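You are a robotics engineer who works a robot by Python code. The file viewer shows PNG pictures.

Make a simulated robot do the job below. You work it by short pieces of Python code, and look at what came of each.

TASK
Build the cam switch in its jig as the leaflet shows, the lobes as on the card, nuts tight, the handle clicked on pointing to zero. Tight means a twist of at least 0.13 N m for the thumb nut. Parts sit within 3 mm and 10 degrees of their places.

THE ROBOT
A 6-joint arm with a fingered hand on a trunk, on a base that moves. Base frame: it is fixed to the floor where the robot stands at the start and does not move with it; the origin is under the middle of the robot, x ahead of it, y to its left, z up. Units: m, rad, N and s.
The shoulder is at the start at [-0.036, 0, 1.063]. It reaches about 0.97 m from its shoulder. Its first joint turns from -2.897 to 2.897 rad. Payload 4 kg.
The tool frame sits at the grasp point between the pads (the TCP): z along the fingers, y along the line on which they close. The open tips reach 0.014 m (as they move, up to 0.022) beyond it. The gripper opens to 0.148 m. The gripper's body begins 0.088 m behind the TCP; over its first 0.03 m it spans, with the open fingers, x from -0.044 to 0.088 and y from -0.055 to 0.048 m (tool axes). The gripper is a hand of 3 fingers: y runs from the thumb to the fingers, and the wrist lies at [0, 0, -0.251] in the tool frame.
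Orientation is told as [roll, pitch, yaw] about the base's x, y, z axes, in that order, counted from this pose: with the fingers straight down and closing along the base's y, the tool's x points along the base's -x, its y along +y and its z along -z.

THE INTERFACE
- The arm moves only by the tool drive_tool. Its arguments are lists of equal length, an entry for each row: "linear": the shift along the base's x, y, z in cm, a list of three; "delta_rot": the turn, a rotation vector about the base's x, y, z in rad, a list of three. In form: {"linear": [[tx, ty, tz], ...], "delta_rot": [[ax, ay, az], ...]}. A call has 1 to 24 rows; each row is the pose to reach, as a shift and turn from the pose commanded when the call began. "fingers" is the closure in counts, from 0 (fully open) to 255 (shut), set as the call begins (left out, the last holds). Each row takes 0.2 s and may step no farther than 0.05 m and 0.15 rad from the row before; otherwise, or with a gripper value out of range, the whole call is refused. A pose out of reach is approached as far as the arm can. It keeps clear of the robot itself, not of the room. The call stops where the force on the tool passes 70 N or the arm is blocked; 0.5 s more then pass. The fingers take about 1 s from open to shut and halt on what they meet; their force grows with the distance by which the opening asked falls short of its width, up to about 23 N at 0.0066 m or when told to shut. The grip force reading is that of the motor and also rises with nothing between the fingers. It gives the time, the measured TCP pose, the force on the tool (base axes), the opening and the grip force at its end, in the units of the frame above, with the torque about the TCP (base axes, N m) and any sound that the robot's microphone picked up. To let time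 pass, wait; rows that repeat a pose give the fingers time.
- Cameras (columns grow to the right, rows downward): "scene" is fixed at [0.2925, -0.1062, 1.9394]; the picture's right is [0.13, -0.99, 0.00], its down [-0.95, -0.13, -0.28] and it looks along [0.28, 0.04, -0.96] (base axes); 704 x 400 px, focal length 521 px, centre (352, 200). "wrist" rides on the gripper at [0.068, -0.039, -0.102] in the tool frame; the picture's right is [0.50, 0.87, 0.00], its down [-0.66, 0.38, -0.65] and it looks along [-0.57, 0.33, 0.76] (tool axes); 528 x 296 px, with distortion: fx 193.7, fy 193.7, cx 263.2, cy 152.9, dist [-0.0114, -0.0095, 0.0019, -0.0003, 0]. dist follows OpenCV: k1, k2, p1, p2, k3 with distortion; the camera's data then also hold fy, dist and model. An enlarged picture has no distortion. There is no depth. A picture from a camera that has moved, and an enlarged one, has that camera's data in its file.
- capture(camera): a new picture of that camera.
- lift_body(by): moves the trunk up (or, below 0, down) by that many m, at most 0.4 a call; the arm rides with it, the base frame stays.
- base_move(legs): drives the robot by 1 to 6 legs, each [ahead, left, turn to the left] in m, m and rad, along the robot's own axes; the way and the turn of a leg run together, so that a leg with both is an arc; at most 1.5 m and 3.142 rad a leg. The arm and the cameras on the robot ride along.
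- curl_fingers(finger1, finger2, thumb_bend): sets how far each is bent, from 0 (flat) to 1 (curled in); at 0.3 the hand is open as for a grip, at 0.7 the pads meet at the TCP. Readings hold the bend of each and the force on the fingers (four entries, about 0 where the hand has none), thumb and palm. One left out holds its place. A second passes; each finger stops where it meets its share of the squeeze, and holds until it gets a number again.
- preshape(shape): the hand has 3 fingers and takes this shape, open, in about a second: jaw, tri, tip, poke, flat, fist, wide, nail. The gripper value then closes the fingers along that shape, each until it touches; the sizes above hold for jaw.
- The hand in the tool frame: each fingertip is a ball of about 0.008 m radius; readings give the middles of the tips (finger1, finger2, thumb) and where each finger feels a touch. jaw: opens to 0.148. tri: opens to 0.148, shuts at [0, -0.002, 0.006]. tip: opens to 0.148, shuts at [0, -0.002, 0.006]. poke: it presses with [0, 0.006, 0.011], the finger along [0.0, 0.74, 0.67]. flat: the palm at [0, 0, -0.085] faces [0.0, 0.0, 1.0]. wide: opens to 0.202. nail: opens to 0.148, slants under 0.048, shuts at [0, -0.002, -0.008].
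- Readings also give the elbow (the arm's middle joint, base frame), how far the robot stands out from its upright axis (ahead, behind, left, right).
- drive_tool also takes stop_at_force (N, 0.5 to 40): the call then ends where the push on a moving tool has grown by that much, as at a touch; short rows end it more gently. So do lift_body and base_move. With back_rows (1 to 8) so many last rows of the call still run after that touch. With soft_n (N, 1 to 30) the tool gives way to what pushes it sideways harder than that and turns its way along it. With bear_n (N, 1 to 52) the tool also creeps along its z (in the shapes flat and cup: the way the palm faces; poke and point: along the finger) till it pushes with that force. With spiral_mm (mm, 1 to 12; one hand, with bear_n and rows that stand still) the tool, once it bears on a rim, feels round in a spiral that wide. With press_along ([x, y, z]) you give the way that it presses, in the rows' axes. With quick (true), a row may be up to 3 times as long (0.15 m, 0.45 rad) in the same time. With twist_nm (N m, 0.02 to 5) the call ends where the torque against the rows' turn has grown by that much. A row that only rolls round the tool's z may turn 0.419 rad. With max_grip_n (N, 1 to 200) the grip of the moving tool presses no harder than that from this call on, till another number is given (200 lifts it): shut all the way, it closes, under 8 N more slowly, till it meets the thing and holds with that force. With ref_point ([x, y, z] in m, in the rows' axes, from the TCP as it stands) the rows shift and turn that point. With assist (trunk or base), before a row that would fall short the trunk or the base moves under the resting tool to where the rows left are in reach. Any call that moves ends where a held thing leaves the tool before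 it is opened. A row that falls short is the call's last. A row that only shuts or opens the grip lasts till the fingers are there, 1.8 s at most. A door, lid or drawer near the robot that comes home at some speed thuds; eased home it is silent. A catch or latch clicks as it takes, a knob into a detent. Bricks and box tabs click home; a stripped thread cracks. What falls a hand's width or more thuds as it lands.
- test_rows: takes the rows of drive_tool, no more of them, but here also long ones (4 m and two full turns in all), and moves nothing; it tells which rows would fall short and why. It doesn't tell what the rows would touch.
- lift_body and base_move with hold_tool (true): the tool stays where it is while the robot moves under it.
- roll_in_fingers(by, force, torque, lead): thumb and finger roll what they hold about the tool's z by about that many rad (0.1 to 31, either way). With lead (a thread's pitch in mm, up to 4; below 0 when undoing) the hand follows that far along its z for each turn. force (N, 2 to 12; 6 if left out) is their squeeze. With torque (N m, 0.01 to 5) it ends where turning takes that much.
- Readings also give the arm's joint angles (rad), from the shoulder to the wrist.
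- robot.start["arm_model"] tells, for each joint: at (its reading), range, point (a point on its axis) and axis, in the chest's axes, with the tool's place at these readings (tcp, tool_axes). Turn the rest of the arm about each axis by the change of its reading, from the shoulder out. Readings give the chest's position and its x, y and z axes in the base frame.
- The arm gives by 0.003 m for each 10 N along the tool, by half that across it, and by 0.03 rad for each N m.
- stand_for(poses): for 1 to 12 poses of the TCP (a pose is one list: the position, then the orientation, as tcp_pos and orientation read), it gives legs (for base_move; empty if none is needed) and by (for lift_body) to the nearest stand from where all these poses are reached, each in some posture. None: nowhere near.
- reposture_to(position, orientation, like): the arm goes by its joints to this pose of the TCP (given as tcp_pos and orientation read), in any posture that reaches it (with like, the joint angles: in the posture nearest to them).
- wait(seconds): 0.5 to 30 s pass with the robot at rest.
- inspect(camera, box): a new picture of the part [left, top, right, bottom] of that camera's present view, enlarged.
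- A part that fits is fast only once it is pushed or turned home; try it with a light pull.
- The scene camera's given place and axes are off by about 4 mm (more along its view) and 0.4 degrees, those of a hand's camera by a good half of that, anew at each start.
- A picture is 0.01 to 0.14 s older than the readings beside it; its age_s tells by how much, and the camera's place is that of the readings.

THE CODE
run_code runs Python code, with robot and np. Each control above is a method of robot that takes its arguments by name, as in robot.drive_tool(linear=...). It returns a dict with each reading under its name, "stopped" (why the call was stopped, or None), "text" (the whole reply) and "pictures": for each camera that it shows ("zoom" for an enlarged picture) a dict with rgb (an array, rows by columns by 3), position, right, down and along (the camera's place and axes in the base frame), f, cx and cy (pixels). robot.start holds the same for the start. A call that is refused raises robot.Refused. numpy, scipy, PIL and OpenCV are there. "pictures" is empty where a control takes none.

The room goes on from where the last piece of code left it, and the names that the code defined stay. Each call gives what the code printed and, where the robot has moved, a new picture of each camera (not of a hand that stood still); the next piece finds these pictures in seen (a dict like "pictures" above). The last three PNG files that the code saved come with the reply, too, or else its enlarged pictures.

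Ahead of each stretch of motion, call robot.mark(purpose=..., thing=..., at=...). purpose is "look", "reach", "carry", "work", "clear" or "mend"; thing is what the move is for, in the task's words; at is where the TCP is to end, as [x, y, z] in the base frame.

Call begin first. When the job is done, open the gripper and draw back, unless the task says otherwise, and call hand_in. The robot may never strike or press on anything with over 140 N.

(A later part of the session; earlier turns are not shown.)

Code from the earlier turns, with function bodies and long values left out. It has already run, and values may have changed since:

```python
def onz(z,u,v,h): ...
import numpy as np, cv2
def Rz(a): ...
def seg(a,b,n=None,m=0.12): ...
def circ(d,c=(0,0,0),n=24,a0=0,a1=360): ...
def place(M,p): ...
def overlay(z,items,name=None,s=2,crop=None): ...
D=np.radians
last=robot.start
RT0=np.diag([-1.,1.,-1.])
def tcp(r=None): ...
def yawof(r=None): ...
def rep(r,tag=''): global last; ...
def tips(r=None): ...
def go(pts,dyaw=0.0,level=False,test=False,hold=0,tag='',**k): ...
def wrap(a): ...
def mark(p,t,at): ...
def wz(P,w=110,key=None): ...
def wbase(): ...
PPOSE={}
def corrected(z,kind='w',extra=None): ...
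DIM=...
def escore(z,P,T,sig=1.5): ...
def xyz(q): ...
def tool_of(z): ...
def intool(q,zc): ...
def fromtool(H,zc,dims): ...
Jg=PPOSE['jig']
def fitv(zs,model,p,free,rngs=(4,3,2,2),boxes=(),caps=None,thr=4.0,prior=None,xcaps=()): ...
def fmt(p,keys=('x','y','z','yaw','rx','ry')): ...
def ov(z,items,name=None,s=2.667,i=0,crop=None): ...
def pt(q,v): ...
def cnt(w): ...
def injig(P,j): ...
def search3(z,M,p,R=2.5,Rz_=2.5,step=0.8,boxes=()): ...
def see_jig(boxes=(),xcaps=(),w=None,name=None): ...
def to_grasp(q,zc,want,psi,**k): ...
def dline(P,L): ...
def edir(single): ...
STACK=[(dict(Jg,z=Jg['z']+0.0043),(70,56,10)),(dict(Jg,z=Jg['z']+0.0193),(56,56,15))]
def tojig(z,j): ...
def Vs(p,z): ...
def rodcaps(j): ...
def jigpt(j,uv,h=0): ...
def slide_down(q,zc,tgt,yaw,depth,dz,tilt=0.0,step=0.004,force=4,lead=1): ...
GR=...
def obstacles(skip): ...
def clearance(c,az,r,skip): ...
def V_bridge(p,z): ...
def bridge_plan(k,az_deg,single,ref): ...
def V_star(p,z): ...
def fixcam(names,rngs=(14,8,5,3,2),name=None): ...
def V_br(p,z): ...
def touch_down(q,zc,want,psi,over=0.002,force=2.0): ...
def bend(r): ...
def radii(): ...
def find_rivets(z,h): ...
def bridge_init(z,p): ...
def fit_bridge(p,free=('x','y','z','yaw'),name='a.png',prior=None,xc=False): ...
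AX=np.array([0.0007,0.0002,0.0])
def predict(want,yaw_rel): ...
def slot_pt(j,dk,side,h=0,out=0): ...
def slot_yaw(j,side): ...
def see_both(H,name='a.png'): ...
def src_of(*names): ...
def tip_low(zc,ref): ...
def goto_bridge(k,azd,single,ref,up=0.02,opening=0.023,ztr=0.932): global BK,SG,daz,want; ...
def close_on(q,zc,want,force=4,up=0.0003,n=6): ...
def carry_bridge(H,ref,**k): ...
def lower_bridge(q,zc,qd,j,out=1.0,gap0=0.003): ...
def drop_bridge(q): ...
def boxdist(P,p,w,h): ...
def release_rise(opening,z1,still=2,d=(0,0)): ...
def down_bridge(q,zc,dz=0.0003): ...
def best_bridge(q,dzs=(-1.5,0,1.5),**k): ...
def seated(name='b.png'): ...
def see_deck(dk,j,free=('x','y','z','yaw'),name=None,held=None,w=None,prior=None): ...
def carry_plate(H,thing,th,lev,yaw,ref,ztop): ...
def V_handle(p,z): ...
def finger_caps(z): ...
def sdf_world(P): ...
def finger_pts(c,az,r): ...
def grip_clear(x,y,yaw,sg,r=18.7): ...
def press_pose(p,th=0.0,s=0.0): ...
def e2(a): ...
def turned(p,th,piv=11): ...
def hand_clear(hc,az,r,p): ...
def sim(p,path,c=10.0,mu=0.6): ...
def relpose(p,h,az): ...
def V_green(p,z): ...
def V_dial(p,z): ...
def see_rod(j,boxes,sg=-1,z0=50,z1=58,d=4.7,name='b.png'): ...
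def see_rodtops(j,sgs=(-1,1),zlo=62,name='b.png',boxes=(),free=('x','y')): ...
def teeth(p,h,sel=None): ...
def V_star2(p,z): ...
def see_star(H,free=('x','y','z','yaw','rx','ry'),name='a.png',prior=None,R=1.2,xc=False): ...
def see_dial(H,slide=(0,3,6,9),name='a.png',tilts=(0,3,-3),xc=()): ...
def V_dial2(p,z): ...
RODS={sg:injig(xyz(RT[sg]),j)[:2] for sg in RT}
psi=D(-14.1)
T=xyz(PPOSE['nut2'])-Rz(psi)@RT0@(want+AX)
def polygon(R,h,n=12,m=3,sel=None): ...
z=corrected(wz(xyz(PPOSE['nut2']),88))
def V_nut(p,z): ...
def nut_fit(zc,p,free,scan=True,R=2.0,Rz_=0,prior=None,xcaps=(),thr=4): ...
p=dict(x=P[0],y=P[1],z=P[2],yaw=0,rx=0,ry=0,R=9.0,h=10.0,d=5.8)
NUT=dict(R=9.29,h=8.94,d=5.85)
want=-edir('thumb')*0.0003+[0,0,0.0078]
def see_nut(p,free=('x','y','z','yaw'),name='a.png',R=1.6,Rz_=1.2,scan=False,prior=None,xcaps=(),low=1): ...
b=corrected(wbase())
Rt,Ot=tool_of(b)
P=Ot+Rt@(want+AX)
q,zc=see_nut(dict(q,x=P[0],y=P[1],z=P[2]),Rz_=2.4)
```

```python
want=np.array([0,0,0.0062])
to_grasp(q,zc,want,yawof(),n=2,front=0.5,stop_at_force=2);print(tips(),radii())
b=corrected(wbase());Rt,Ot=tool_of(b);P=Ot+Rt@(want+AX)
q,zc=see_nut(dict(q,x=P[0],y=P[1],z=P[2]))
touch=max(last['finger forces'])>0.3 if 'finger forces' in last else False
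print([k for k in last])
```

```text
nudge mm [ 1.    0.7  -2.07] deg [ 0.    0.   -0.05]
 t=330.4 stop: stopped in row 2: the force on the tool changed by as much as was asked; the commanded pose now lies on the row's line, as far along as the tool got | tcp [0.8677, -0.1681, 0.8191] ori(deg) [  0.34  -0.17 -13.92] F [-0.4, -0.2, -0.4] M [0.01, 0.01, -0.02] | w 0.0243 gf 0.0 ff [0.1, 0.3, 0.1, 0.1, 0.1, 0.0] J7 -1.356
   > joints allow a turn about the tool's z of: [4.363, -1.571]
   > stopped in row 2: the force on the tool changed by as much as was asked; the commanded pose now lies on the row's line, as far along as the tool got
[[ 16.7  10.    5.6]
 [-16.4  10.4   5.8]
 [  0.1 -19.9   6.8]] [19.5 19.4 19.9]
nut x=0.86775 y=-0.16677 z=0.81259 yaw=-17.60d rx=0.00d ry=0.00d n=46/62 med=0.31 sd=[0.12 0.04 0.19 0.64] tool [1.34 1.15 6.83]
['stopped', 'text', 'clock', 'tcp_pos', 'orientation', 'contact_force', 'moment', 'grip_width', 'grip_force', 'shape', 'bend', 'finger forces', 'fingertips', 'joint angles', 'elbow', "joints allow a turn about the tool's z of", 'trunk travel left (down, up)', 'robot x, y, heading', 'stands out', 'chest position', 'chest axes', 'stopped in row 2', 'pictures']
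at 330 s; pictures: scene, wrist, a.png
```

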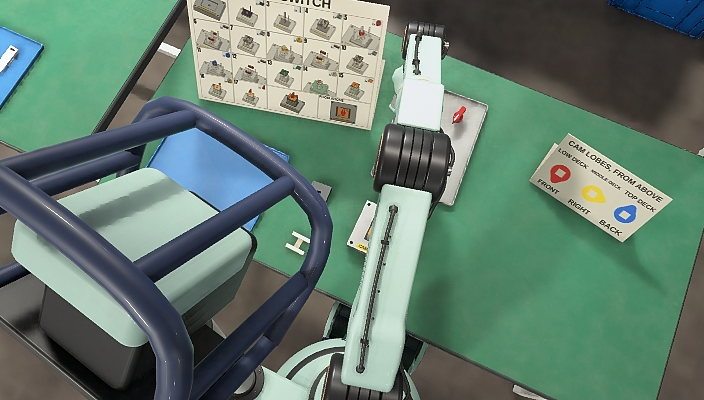

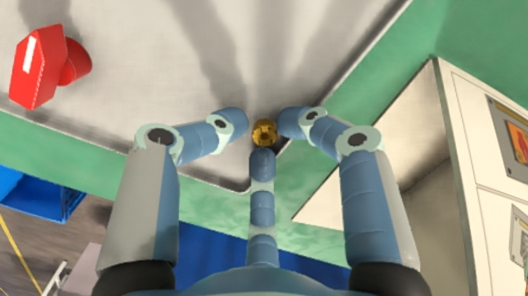

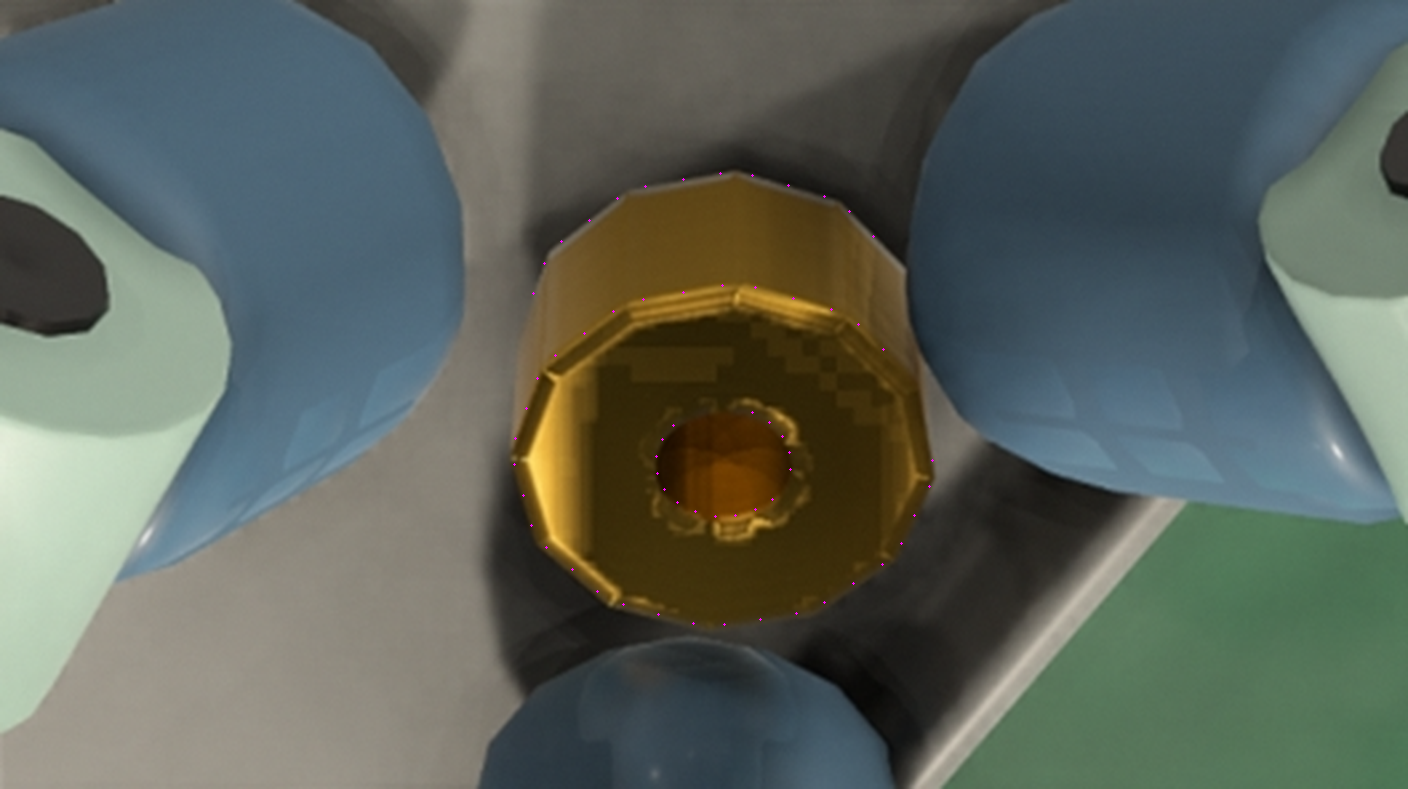

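```python
rep(robot.drive_tool(linear=[[0,0,-0.03]]*4,delta_rot=[[0,0,0]]*4,fingers=255,max_grip_n=6),'grip');print(tips(),radii())
b=corrected(wbase());Rt,Ot=tool_of(b);P=Ot+Rt@(np.array([0,0,0.0065])+AX)
q,zc=see_nut(dict(q,x=P[0],y=P[1],z=P[2]),scan=True)
```

```text
grip t=331.5 stop: None | tcp [0.8675, -0.1678, 0.8188] ori(deg) [  0.34  -0.17 -13.92] F [0.2, -0.7, 1.2] M [0.0, 0.02, 0.0] | w 0.0144 gf 4.1 ff [5.1, 3.8, 0.0, 0.1, 4.5, 0.0] J7 -1.356
   > mean force: [0.22, 0.05, 1.53]
   > touch: [[0.0081, 0.0036, 0.0074], [-0.0081, 0.0024, 0.0057], [-0.0001, -0.0094, 0.006]]
   > joints allow a turn about the tool's z of: [4.363, -1.571]
[[ 12.5   6.8   6.5]
 [-11.8   6.3   4.8]
 [  0.3 -15.3   6.3]] [14.2 13.4 15.3]
nut x=0.86842 y=-0.16856 z=0.81406 yaw=-19.69d rx=0.00d ry=0.00d n=20/28 med=0.30 sd=[0.17 0.06 0.25 1.02] tool [-0.03 -0.62  5.03]
at 332 s; pictures: scene, wrist, a.png
```

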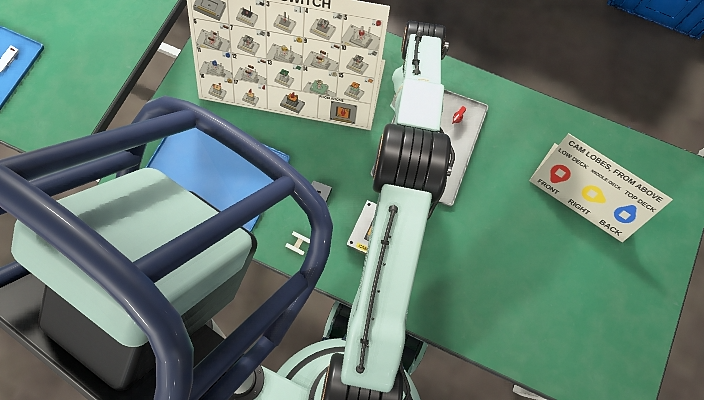

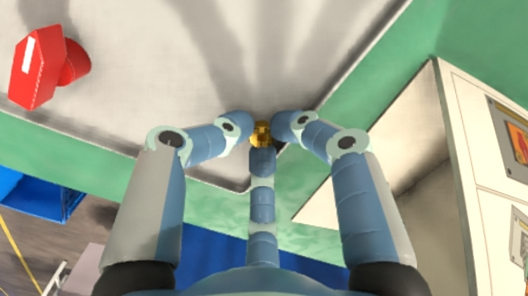

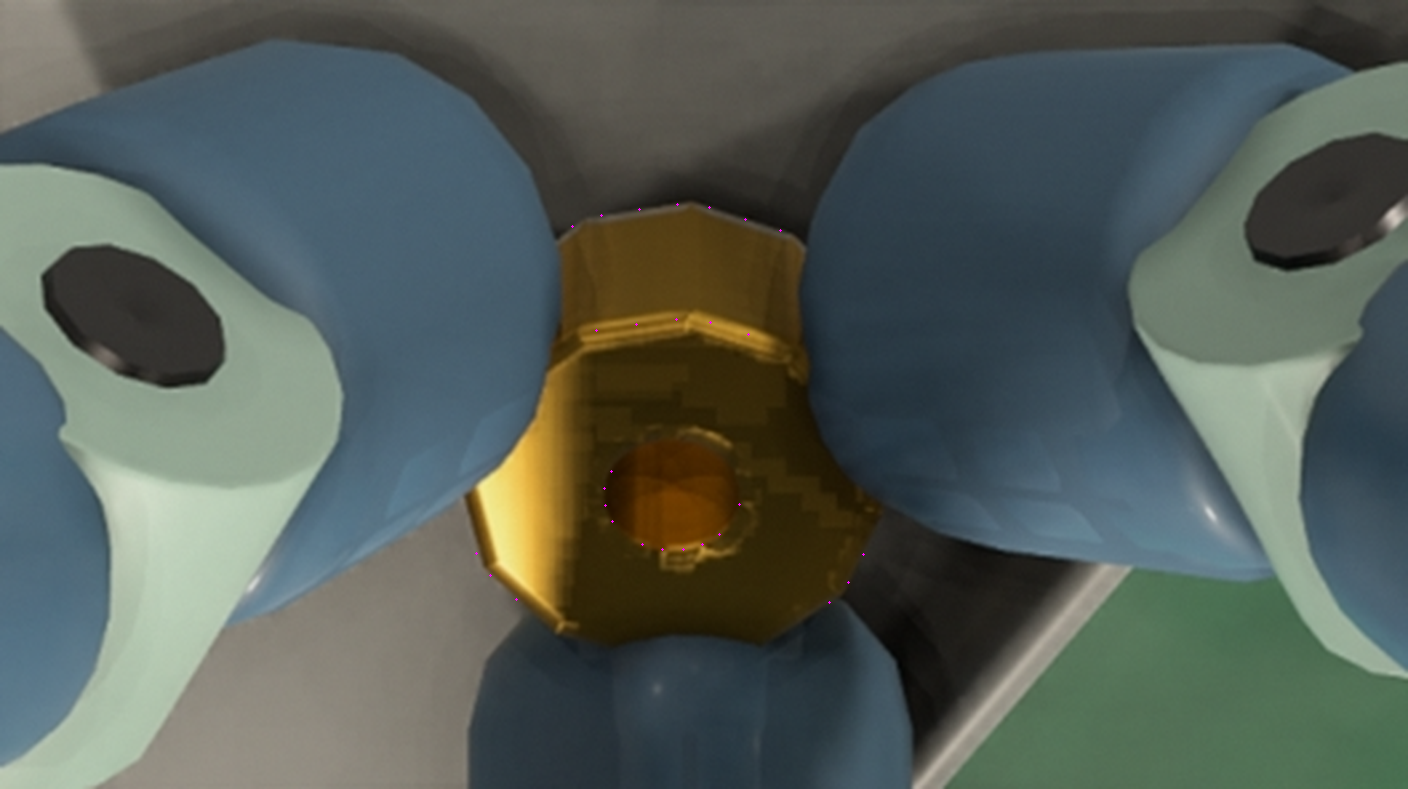

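```python
Rt,Ot=tool_of(zc);ray_=xyz(q)-zc['position'];t=intool(q,zc)[0];s=(0.0056-t[2])/((Rt.T@ray_)[2]);P=xyz(q)+ray_*s
q=dict(q,x=P[0],y=P[1],z=P[2]);H=intool(q,zc);print(H[0]*1000)
RSG=-1;psi=D(-31.84)
c=jigpt(Jg,RODS[RSG],71.4+9.5+6);T=c-Rz(psi)@RT0@H[0];mark('carry','thumb nut',T-[0,0,0.007]);p0=tcp()
go([[p0[0]-0.004,p0[1]-0.002,0.90],[0.70,-0.14,0.938],[T[0],T[1],0.938],T],dyaw=psi-yawof(),level=True,rad=0.03,yspan=(0.2,0.8),v=0.04);print(tips(),radii())
q,zc=see_nut(H,free=('x','y','yaw'),Rz_=0,R=1.0)
j,zJ=see_jig(STACK,rodcaps(Jg),name='b.png');print(injig(pt(q,(0,0,-9.5)),j)-np.r_[RODS[RSG],71.4])
```

```text
[-0.4045 -0.4154  5.6   ]
 t=334.8 stop: None | tcp [0.5306, -0.1189, 0.9164] ori(deg) [ -0.17   0.   -31.74] F [0.3, 0.4, -0.1] M [0.05, 0.01, 0.01] | w 0.0138 gf 6.4 ff [4.8, 4.3, 0.0, 0.0, 5.9, 0.1] J7 -0.848
   > touch: [[0.0086, 0.0033, 0.0062], [-0.0076, 0.002, 0.0059], [0.0, -0.0098, 0.0051]]
   > joints allow a turn about the tool's z of: [3.84, -2.094]
[[ 12.5   6.8   6.5]
 [-12.9   5.9   6.1]
 [  0.3 -15.3   6.3]] [14.2 14.1 15.3]
nut x=0.53129 y=-0.12083 z=0.91027 yaw=-38.36d rx=-0.42d ry=0.32d n=31/38 med=0.27 sd=[0.03 0.02 1.06] tool [-0.46 -0.7   5.6 ]
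jig x=0.54425 y=-0.14652 z=0.82467 yaw=-106.79d n=199/202 med=0.11 sd=[0.03 0.03 0.09 0.03]
[0.32 1.15 4.7 ]
at 335 s; pictures: scene, wrist, a.png, b.png
```

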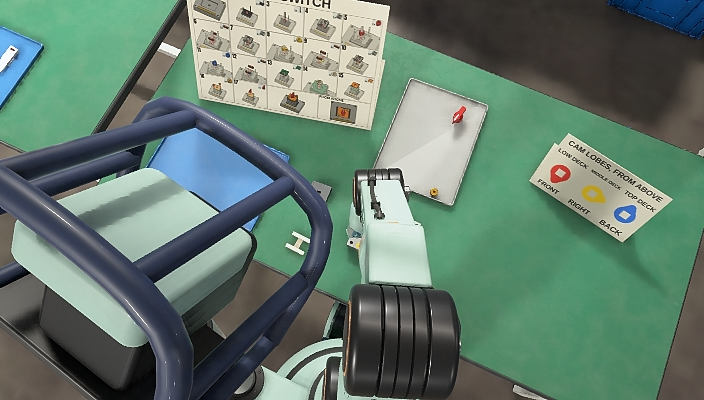

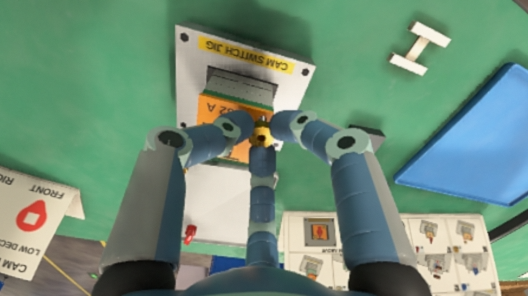

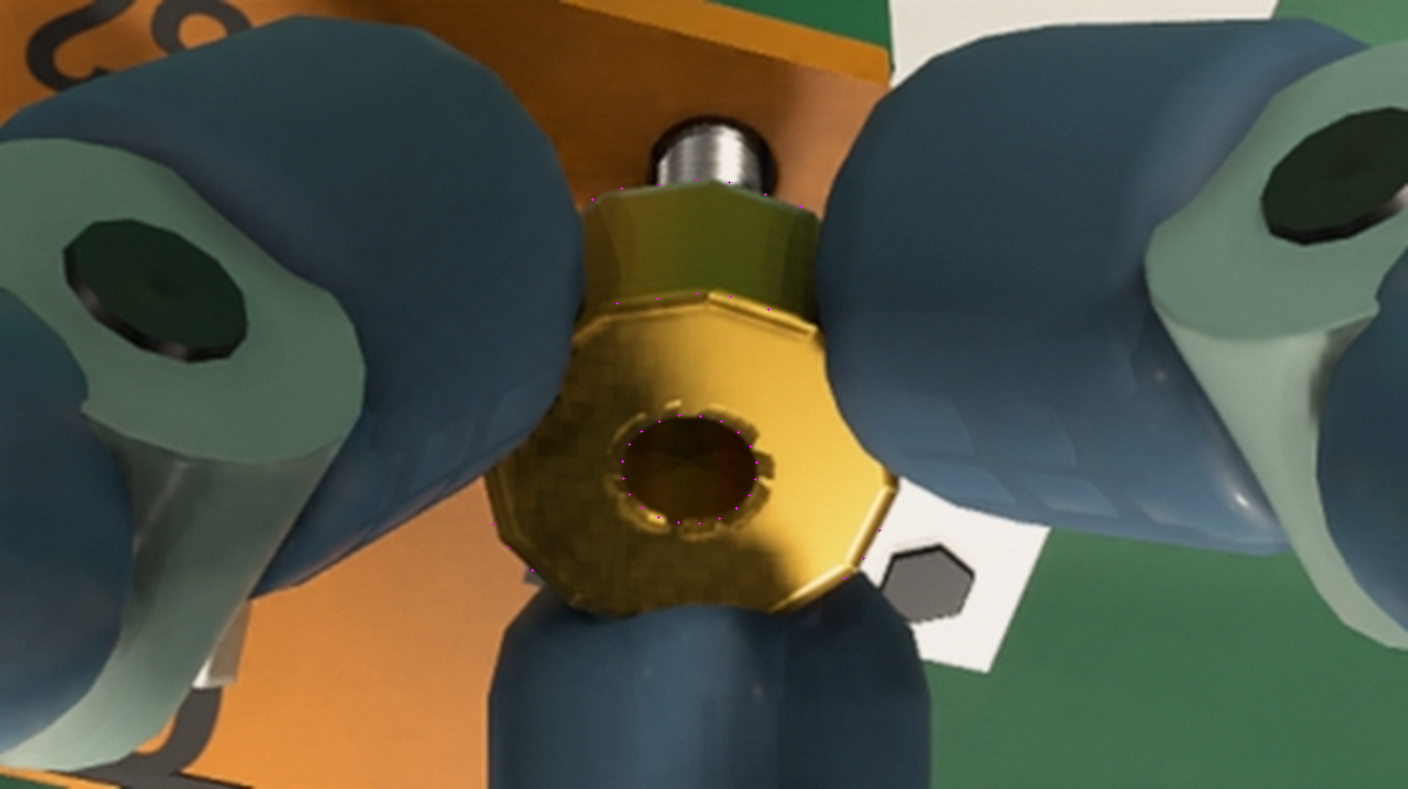

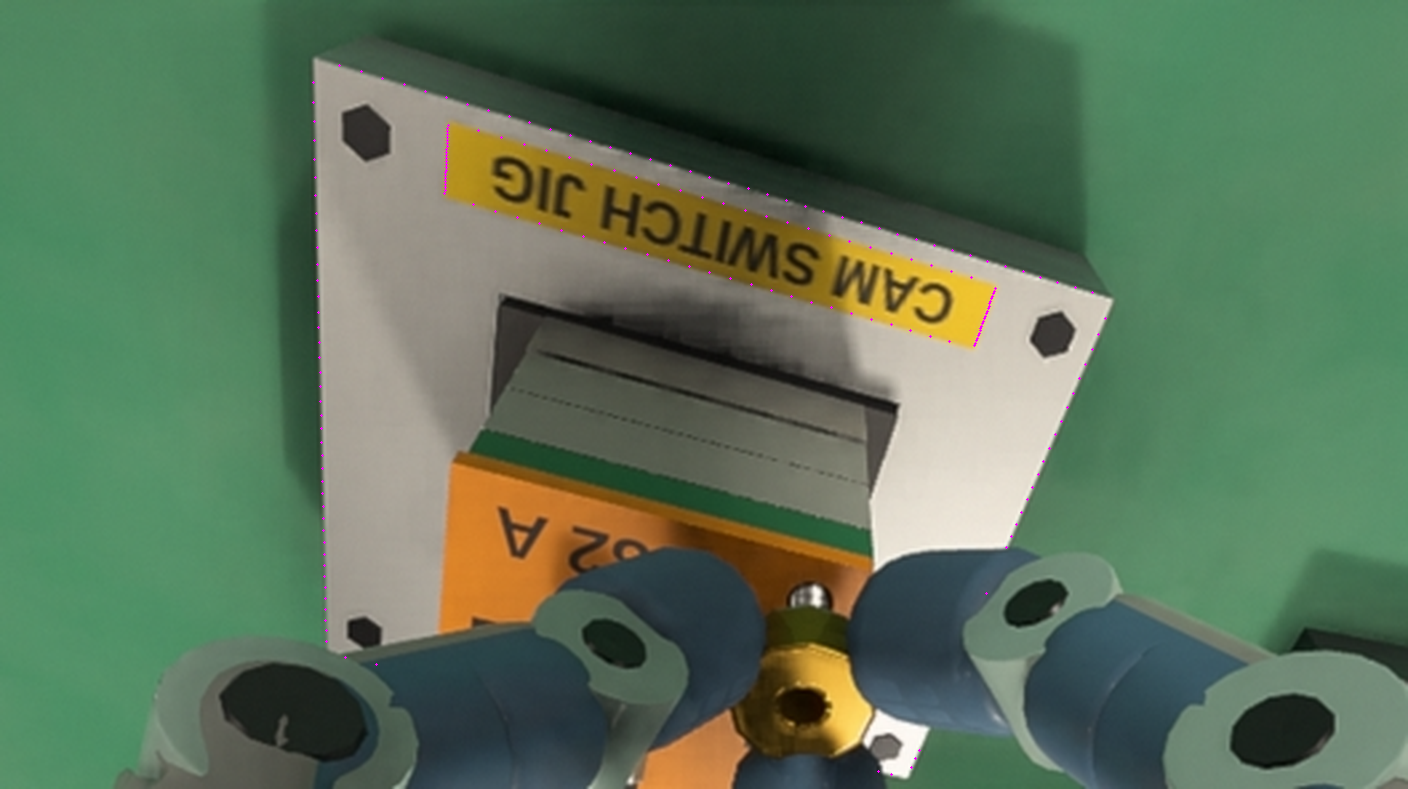

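```python
H=intool(q,zc)
slide_down(q,zc,jigpt(j,RODS[RSG]+np.array([-0.1,0.4])),q['yaw'],9.5,-0.0095,step=0.0012,force=2.5,lead=1);print(tips(),radii())
def see_on(H,sg,free=('x','y','yaw')):
    q,zc=see_nut(H,free=free,Rz_=0,R=1.2,scan=True)
    j,zJ=see_jig(STACK,rodcaps(Jg));print('bottom from rod tip',injig(pt(q,(0,0,-9.5)),j)-np.r_[RODS[sg],71.4]);return q,zc,j
q,zc,j=see_on(H,RSG)
```

```text
side mm [-0.6   0.62  0.  ] deg [ 0. -0.  0.]
 t=337.1 stop: None | tcp [0.53, -0.1187, 0.9073] ori(deg) [ -0.23   0.   -31.74] F [1.1, -0.2, 0.5] M [0.0, 0.02, -0.01] | w 0.015 gf 4.4 ff [2.6, 2.8, 0.0, 0.0, 3.3, 0.0] J7 -0.841
   > touch: [[0.0082, 0.0025, 0.0035], [-0.0072, 0.0024, 0.0053], [0.0, -0.0098, 0.0035]]
   > joints allow a turn about the tool's z of: [3.84, -2.094]
[[  9.7   5.2   4.9]
 [-10.7   4.6   5.8]
 [  0.5 -11.9   4.1]] [11.  11.6 11.9]
nut x=0.53127 y=-0.11985 z=0.90298 yaw=-37.79d rx=-0.47d ry=0.32d n=12/15 med=0.29 sd=[0.04 0.05 2.15] tool [-1.81 -0.06  5.6 ]
jig x=0.54373 y=-0.14640 z=0.82589 yaw=-106.76d n=195/199 med=0.09 sd=[0.03 0.03 0.09 0.04]
bottom from rod tip [-0.65  1.4  -3.81]
at 337 s; pictures: scene, wrist, a.png
```

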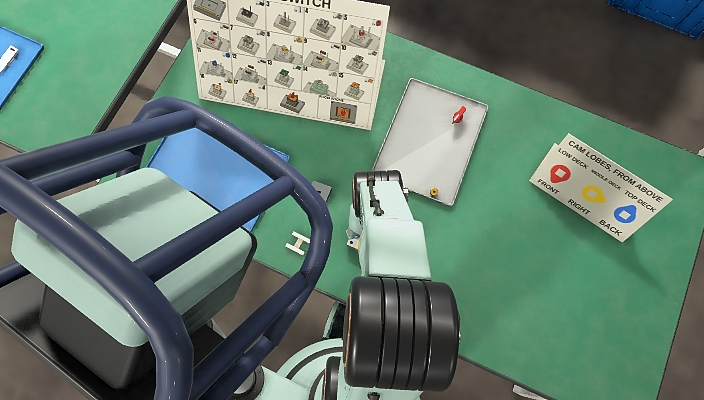

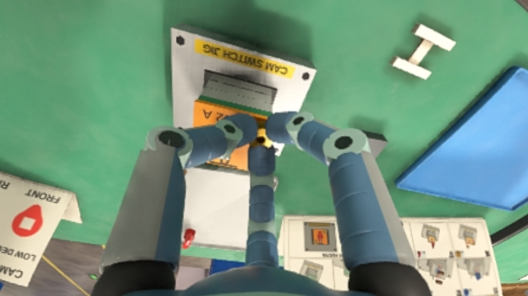

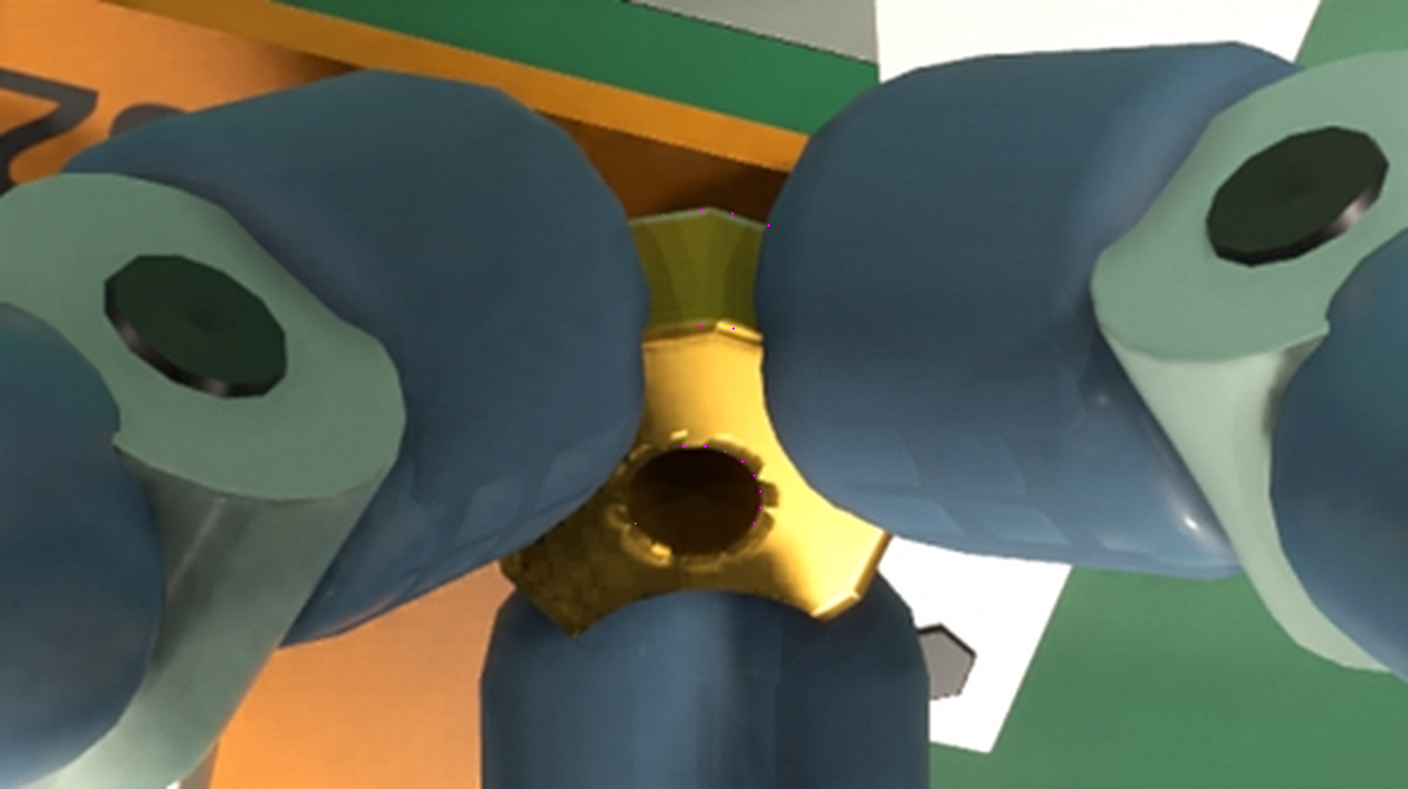

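```python
mark('work','thumb nut',tcp()-[0,0,0.005])
r=robot.roll_in_fingers(by=0.5,force=5,torque=0.2,lead=0.8);rep(r,'roll');print(r['text']);print(tips(),radii())
z=corrected(wz(pt(q,(0,0,-4)),88));overlay(z,[],'a.png',s=2.667)
```

```text
roll t=342.2 stop: None | tcp [0.5305, -0.1188, 0.9073] ori(deg) [ -0.29   0.   -60.1 ] F [-0.1, -0.7, -0.4] M [0.03, -0.04, -0.01] | w 0.0207 gf 0.0 ff [0.0, 0.0, 0.0, 0.0, 0.0, 0.0] J7 -0.347
   > mean force: [-0.12, -0.05, -0.19]
   > fingers rolled: 0.506
   > strokes: 1
clock: 342.2
tcp_pos: [0.5305, -0.1188, 0.9073]
orientation: [-0.005, 0.0, -1.049]
contact_force: [-0.1, -0.7, -0.4]
mean force: [-0.12, -0.05, -0.19]
moment: [0.03, -0.04, -0.01]
grip_width: 0.0207
grip_force: 0.0
shape: tip
bend: [0.65, 0.65, 0.64]
finger forces: [0.0, 0.0, 0.0, 0.0, 0.0, 0.0]
fingertips: [[0.0163, 0.0087, 0.006], [-0.0161, 0.0086, 0.0061], [-0.0005, -0.0181, 0.0062]]
joint angles: [-0.38, -0.026, 0.0, 2.435, -0.122, 0.579, -0.347]
elbow: [0.3142, -0.1506, 1.4276]
trunk travel left (down, up): [-0.215, 0.102]
robot x, y, heading: [0.2581, -0.1416, -0.305]
stands out: [0.312, 0.305, 0.347, 0.26]
chest position: [0.1945, -0.1244, 1.0688]
chest axes: [[0.9396, -0.2954, -0.1729], [0.3, 0.954, 0.0], [0.165, -0.0519, 0.9849]]
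fingers rolled: 0.506
strokes: 1
[[ 16.3   8.7   6. ]
 [-16.1   8.6   6.1]
 [ -0.5 -18.1   6.2]] [18.5 18.2 18.1]
at 342 s; pictures: scene, wrist, a.png
```

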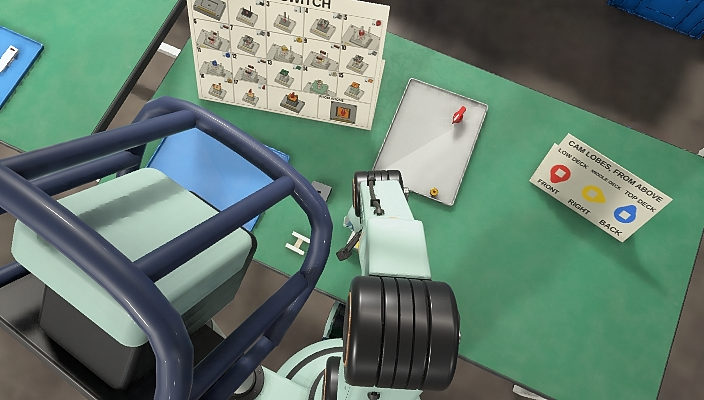

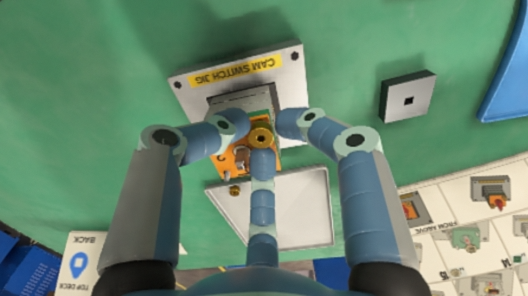

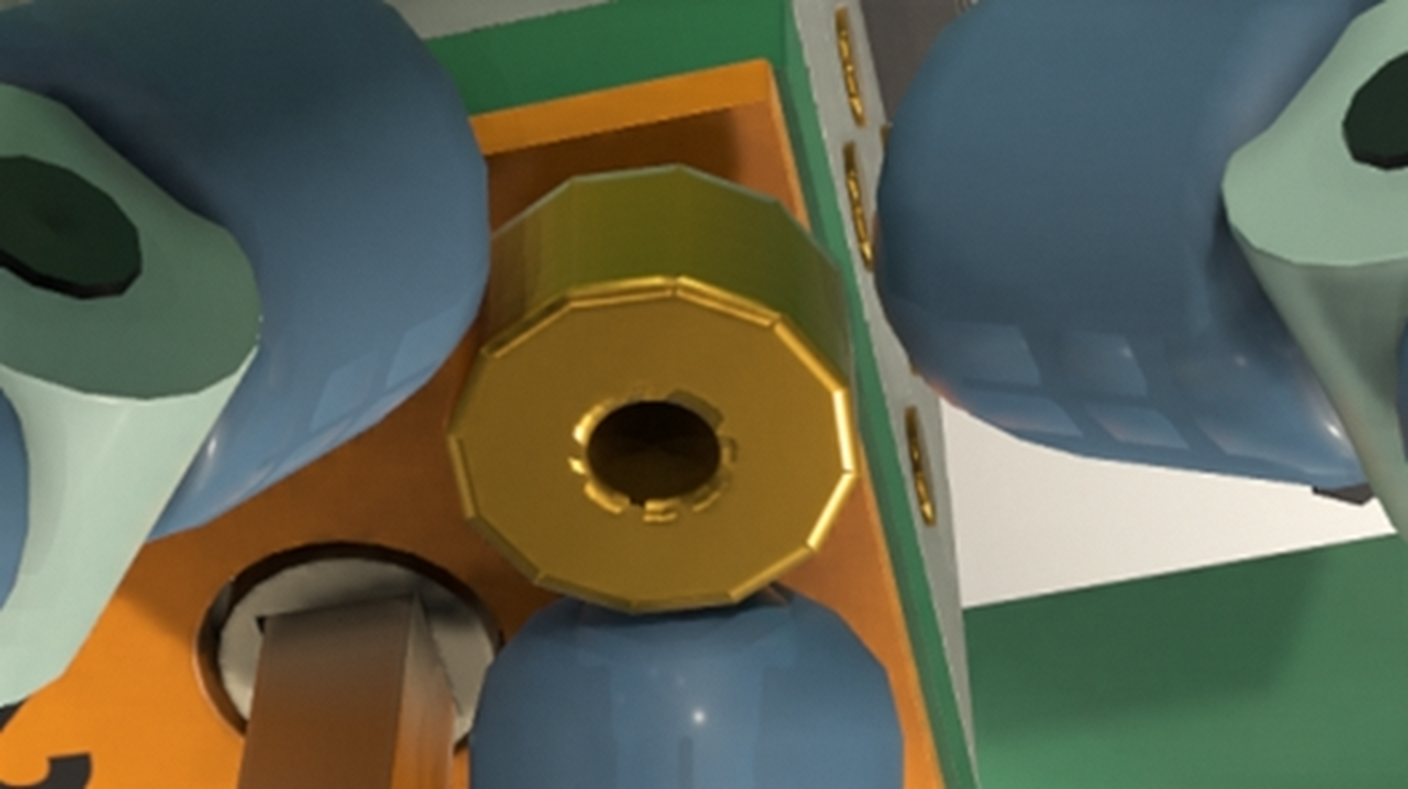

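```python
j,zJ=see_jig(STACK,rodcaps(Jg))
c=jigpt(j,RODS[RSG],79);p=dict(NUT,x=c[0],y=c[1],z=c[2],yaw=D(-66),rx=0,ry=0)
q,zc=see_nut(p,free=('x','y','z','yaw'),scan=True,R=1.2,Rz_=2)
print(injig(xyz(q),j)-np.r_[RODS[RSG],0])
q2=nut_fit(zc,dict(q,x=c[0],y=c[1]),('z','yaw','R','h','d'),scan=False,R=0,Rz_=2.0);print(fmt(q2,('z','yaw','R','h','d')),injig(xyz(q2),j),intool(q2,zc)[0]*1000)
q3=nut_fit(zc,q,('x','y','z','yaw','rx','ry'),scan=False,R=0);print(fmt(q3))
ov(zc,[(V_nut,q2)],'b.png')
```

```text
jig x=0.54335 y=-0.14718 z=0.82528 yaw=-106.80d n=184/185 med=0.11 sd=[0.03 0.04 0.09 0.04]
nut x=0.53043 y=-0.12159 z=0.90140 yaw=-66.45d rx=0.00d ry=0.00d n=37/56 med=0.45 sd=[0.14 0.09 0.25 0.82] tool [-1.68 -0.26  6.48]
[ 0.33  1.25 76.12]
z=0.90319 yaw=-66.69d R=9.13 h=8.90 d=5.71 n=41/60 med=0.30 sd=[0.04 0.71 0.03 0.09 0.05] [-21.09 -21.01  77.91] [-0.5443 -0.8821  4.7002]
x=0.53062 y=-0.12171 z=0.90106 yaw=-66.20d rx=-1.20d ry=0.26d n=35/56 med=0.57 sd=[0.21 0.13 0.35 1.08 0.43 0.48]
at 342 s; pictures: a.png, b.png
```

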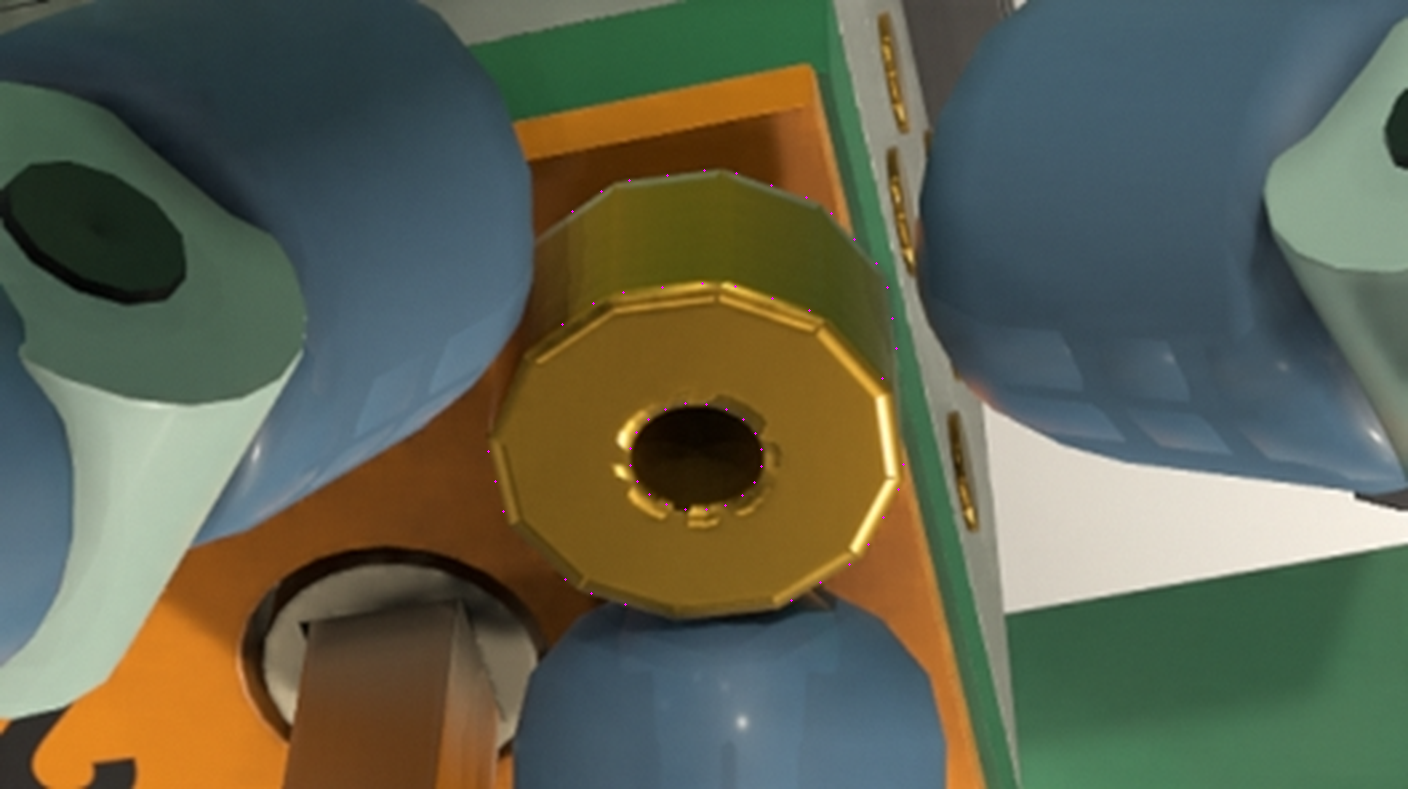

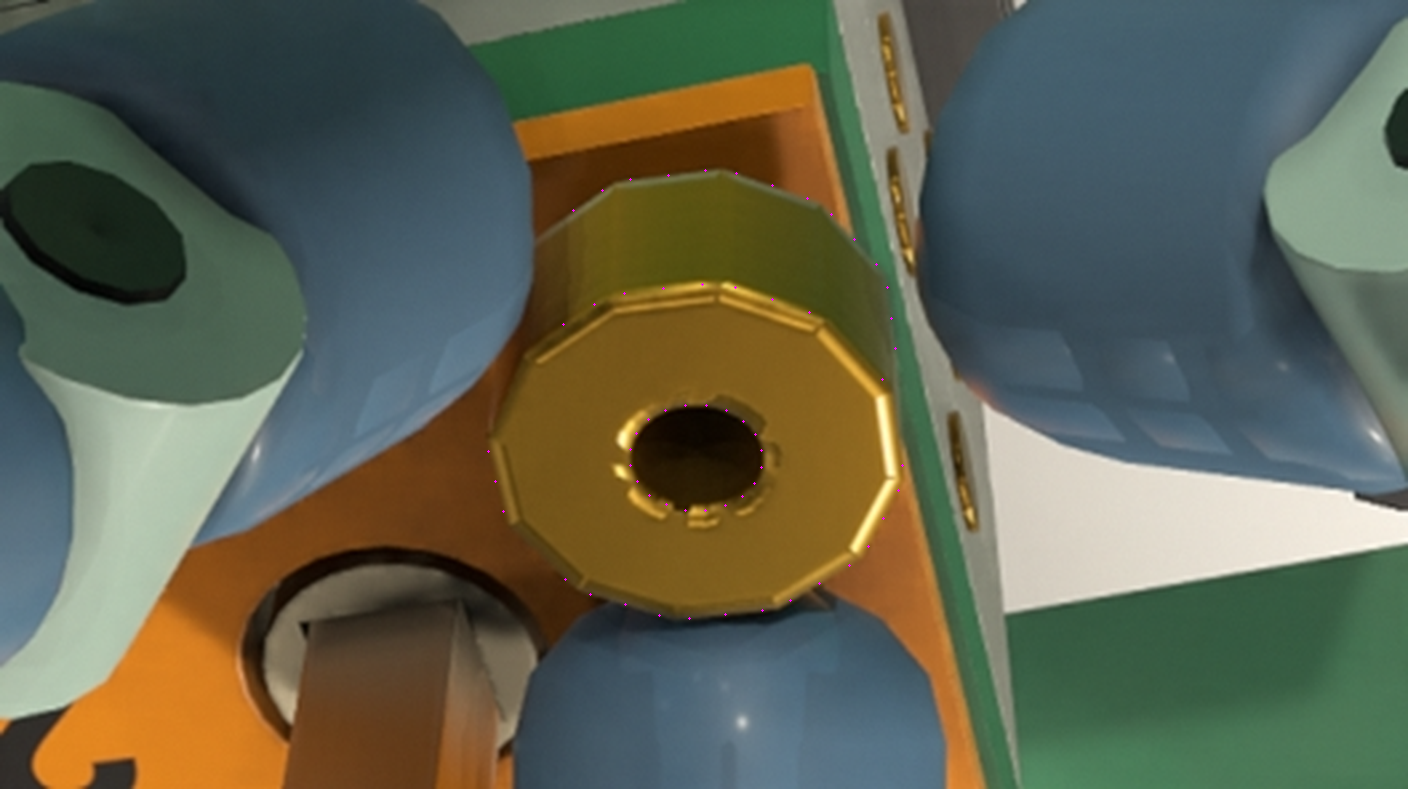

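```python
NUT=dict(R=9.13,h=8.9,d=5.72);q=q2
Rt,Ot=tool_of(zc);d=xyz(q)-Rt@(AX+[0,0,0.0])-Ot;d[2]=0;print(d*1000)
def roll_rows(total,step=0.41,start=0.0):
    n=int(np.ceil(abs(total)/step));w=np.ones(n)
    return list(start+total*np.arange(1,n+1)/n)
tot=D(72)-yawof()
lin=[[d[0]*50,d[1]*50,0.6],[d[0]*100,d[1]*100,1.3]];ang=[0.14,0.28]
for a in roll_rows(tot-0.28,start=0.28): lin.append(lin[-1]);ang.append(a)
lin=[[float(v) for v in l] for l in lin];rot=[[0,0,float(a)] for a in ang]
print(robot.test_rows(linear=lin,delta_rot=rot)['text'])
mark('work','thumb nut',tcp()+[0,0,0.013])
rep(robot.drive_tool(linear=lin,delta_rot=rot),'wind');print(tips(),radii())
def see_nut_on(sg,ztop,yaw=None,name='a.png',jig=True):
    j,zJ=see_jig(STACK,rodcaps(Jg))
    c=jigpt(j,RODS[sg],ztop);p=dict(NUT,x=c[0],y=c[1],z=c[2],yaw=0 if yaw is None else yaw,rx=0,ry=0,low=1)
    zc=corrected(wz(pt(p,(0,0,-4)),88));xc=[rodcaps(j)[2]]
    q=nut_fit(zc,p,('z','yaw'),scan=True,R=0,Rz_=2.4,xcaps=xc)
    q2=nut_fit(zc,q,('x','y','z','yaw'),scan=False,R=0,xcaps=xc)
    print('nut top %.2f yaw %.1f n=%d'%(injig(xyz(q),j)[2],np.degrees(q['yaw']),q['_n']),'tool',np.round(intool(q,zc)[0]*1000,2),'| free',injig(xyz(q2),j)-np.r_[RODS[sg],0])
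    ov(zc,[(V_nut,q)],name);return q,zc,j
q,zc,j=see_nut_on(RSG,77.9,q['yaw'])
```

```text
[-0.3431 -1.6294  0.    ]
every row is in reach
fingertips at the last pose, as now bent (base frame): [[0.515, -0.132, 0.915], [0.525, -0.102, 0.915], [0.546, -0.125, 0.915]]
wind t=344.2 stop: None | tcp [0.5292, -0.1192, 0.9204] ori(deg) [ 0.11 -0.06 71.51] F [0.5, 0.2, -0.1] M [-0.05, 0.0, -0.02] | w 0.0212 gf 0.0 ff [0.1, 0.0, 0.1, 0.0, 0.0, 0.1] J7 -2.667
   > joints allow a turn about the tool's z of: [5.585, -0.349]
[[ 16.3   8.7   6. ]
 [-16.1   8.6   6.1]
 [ -0.5 -18.1   6.2]] [18.5 18.2 18.1]
jig x=0.54557 y=-0.14850 z=0.82575 yaw=-106.97d n=141/147 med=0.09 sd=[0.05 0.06 0.14 0.07]
nut top 78.09 yaw -66.2 n=15 tool [ 1.35 -0.71 16.5 ] | free [-0.59 -0.73 76.9 ]
at 344 s; pictures: scene, wrist, a.png
```

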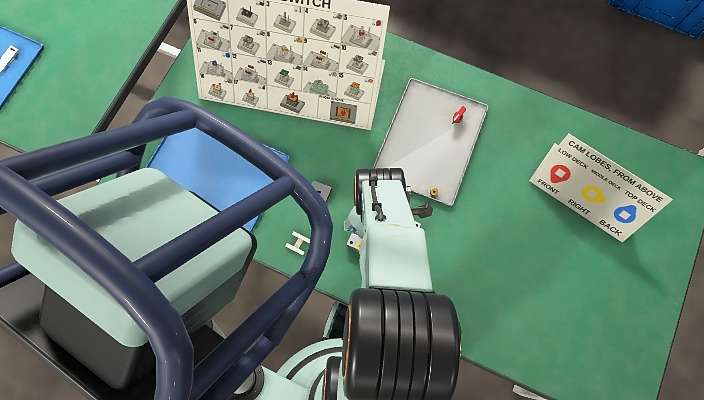

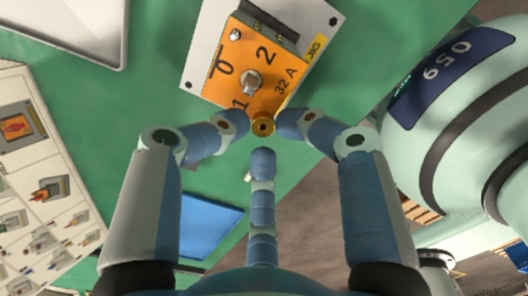

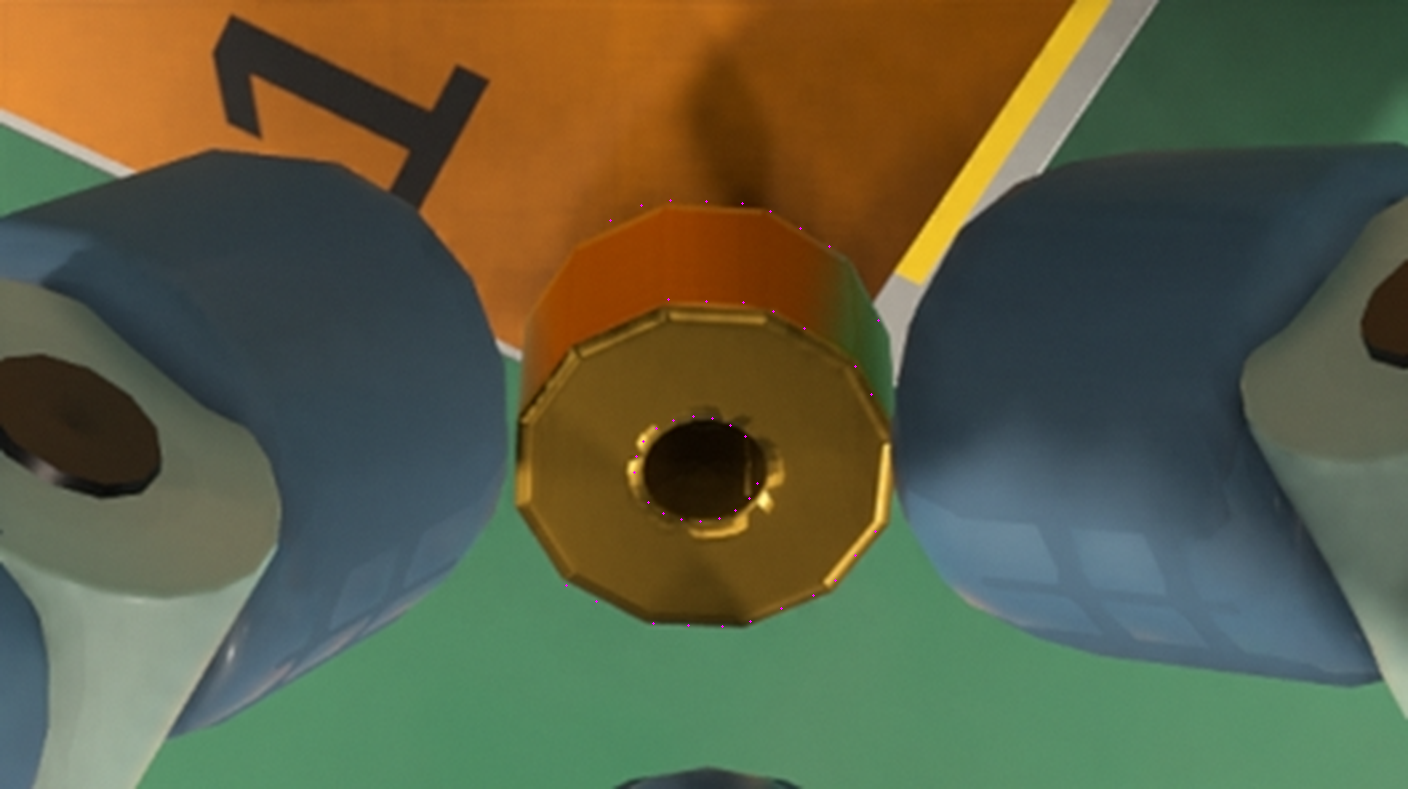

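```python
def see_nut_on(sg,ztop,yaw=None,name='a.png'):
    j,zJ=see_jig(STACK,rodcaps(Jg))
    c=jigpt(j,RODS[sg],ztop);p=dict(NUT,x=c[0],y=c[1],z=c[2],yaw=0 if yaw is None else yaw,rx=0,ry=0,low=1)
    zc=corrected(wz(pt(p,(0,0,-4)),88));xc=[rodcaps(j)[2]]
    q=nut_fit(zc,p,('x','y','yaw'),scan=True,R=2.0,Rz_=0,xcaps=xc)
    ray_=xyz(q)-zc['position'];h=ray_[:2]/np.linalg.norm(ray_[:2]);s=((c-xyz(q))[:2]@h)/(ray_[:2]@h);P=xyz(q)+ray_*s
    ov(zc,[(V_nut,q)],name);q=dict(q,x=P[0],y=P[1],z=P[2]);o=injig(P,j)
    print('nut top %.2f yaw %.1f (mod 30: %.1f) n=%d'%(o[2],np.degrees(q['yaw']),np.degrees(q['yaw'])%30,q['_n']),'side',np.round(o[:2]-RODS[sg],2),'tool',np.round(intool(q,zc)[0]*1000,2))
    q['top']=o[2];return q,zc,j
q,zc,j=see_nut_on(RSG,77.9,q['yaw'])
def spin(d=(0,0),total=-5.5,bear=3.0,down=0.001,hold=2,twist=0.12,fingers=None):
    lin=[[d[0]*100,d[1]*100,-down*100]]*hold;ang=[0.0]*hold
    for a in roll_rows(total,0.40): lin.append(lin[-1]);ang.append(a)
    k={} if fingers is None else dict(fingers=fingers)
    r=robot.drive_tool(linear=[[float(v) for v in l] for l in lin],delta_rot=[[0,0,float(a)] for a in ang],bear_n=bear,twist_nm=twist,**k)
    rep(r,'spin');print(tips(),radii());return r
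Rt,Ot=tool_of(zc);d=xyz(q)-Rt@AX-Ot;print(d*1000)
spin(d[:2]*0.7,fingers=cnt(0.008),hold=3,down=0.0)
z=corrected(wz(xyz(q),110));overlay(z,[],'b.png',s=2)
```

```text
jig x=0.54557 y=-0.14850 z=0.82575 yaw=-106.98d n=141/147 med=0.09 sd=[0.05 0.06 0.14 0.07]
nut top 78.29 yaw -65.1 (mod 30: 24.9) n=42 side [ 0.17 -0.32] tool [ 1.54 -0.39 16.29]
[  0.2877  -0.9751 -16.2906]
spin t=348.7 stop: None | tcp [0.5292, -0.1188, 0.9156] ori(deg) [  0.11  -0.11 116.25] F [-0.9, -0.1, 0.9] M [0.02, 0.0, 0.02] | w 0.011 gf 6.0 ff [0.2, 1.4, 0.1, 0.1, 0.2, 0.0] J7 2.838
   > touch: [-, [-0.0078, 0.005, 0.0117], -]
   > joints allow a turn about the tool's z of: [0.175, -5.76]
[[ 11.    5.9   6. ]
 [-10.4   7.7   6.2]
 [  0.3 -13.3   4.5]] [12.5 12.9 13.3]
at 349 s; pictures: scene, wrist, a.png, b.png
```

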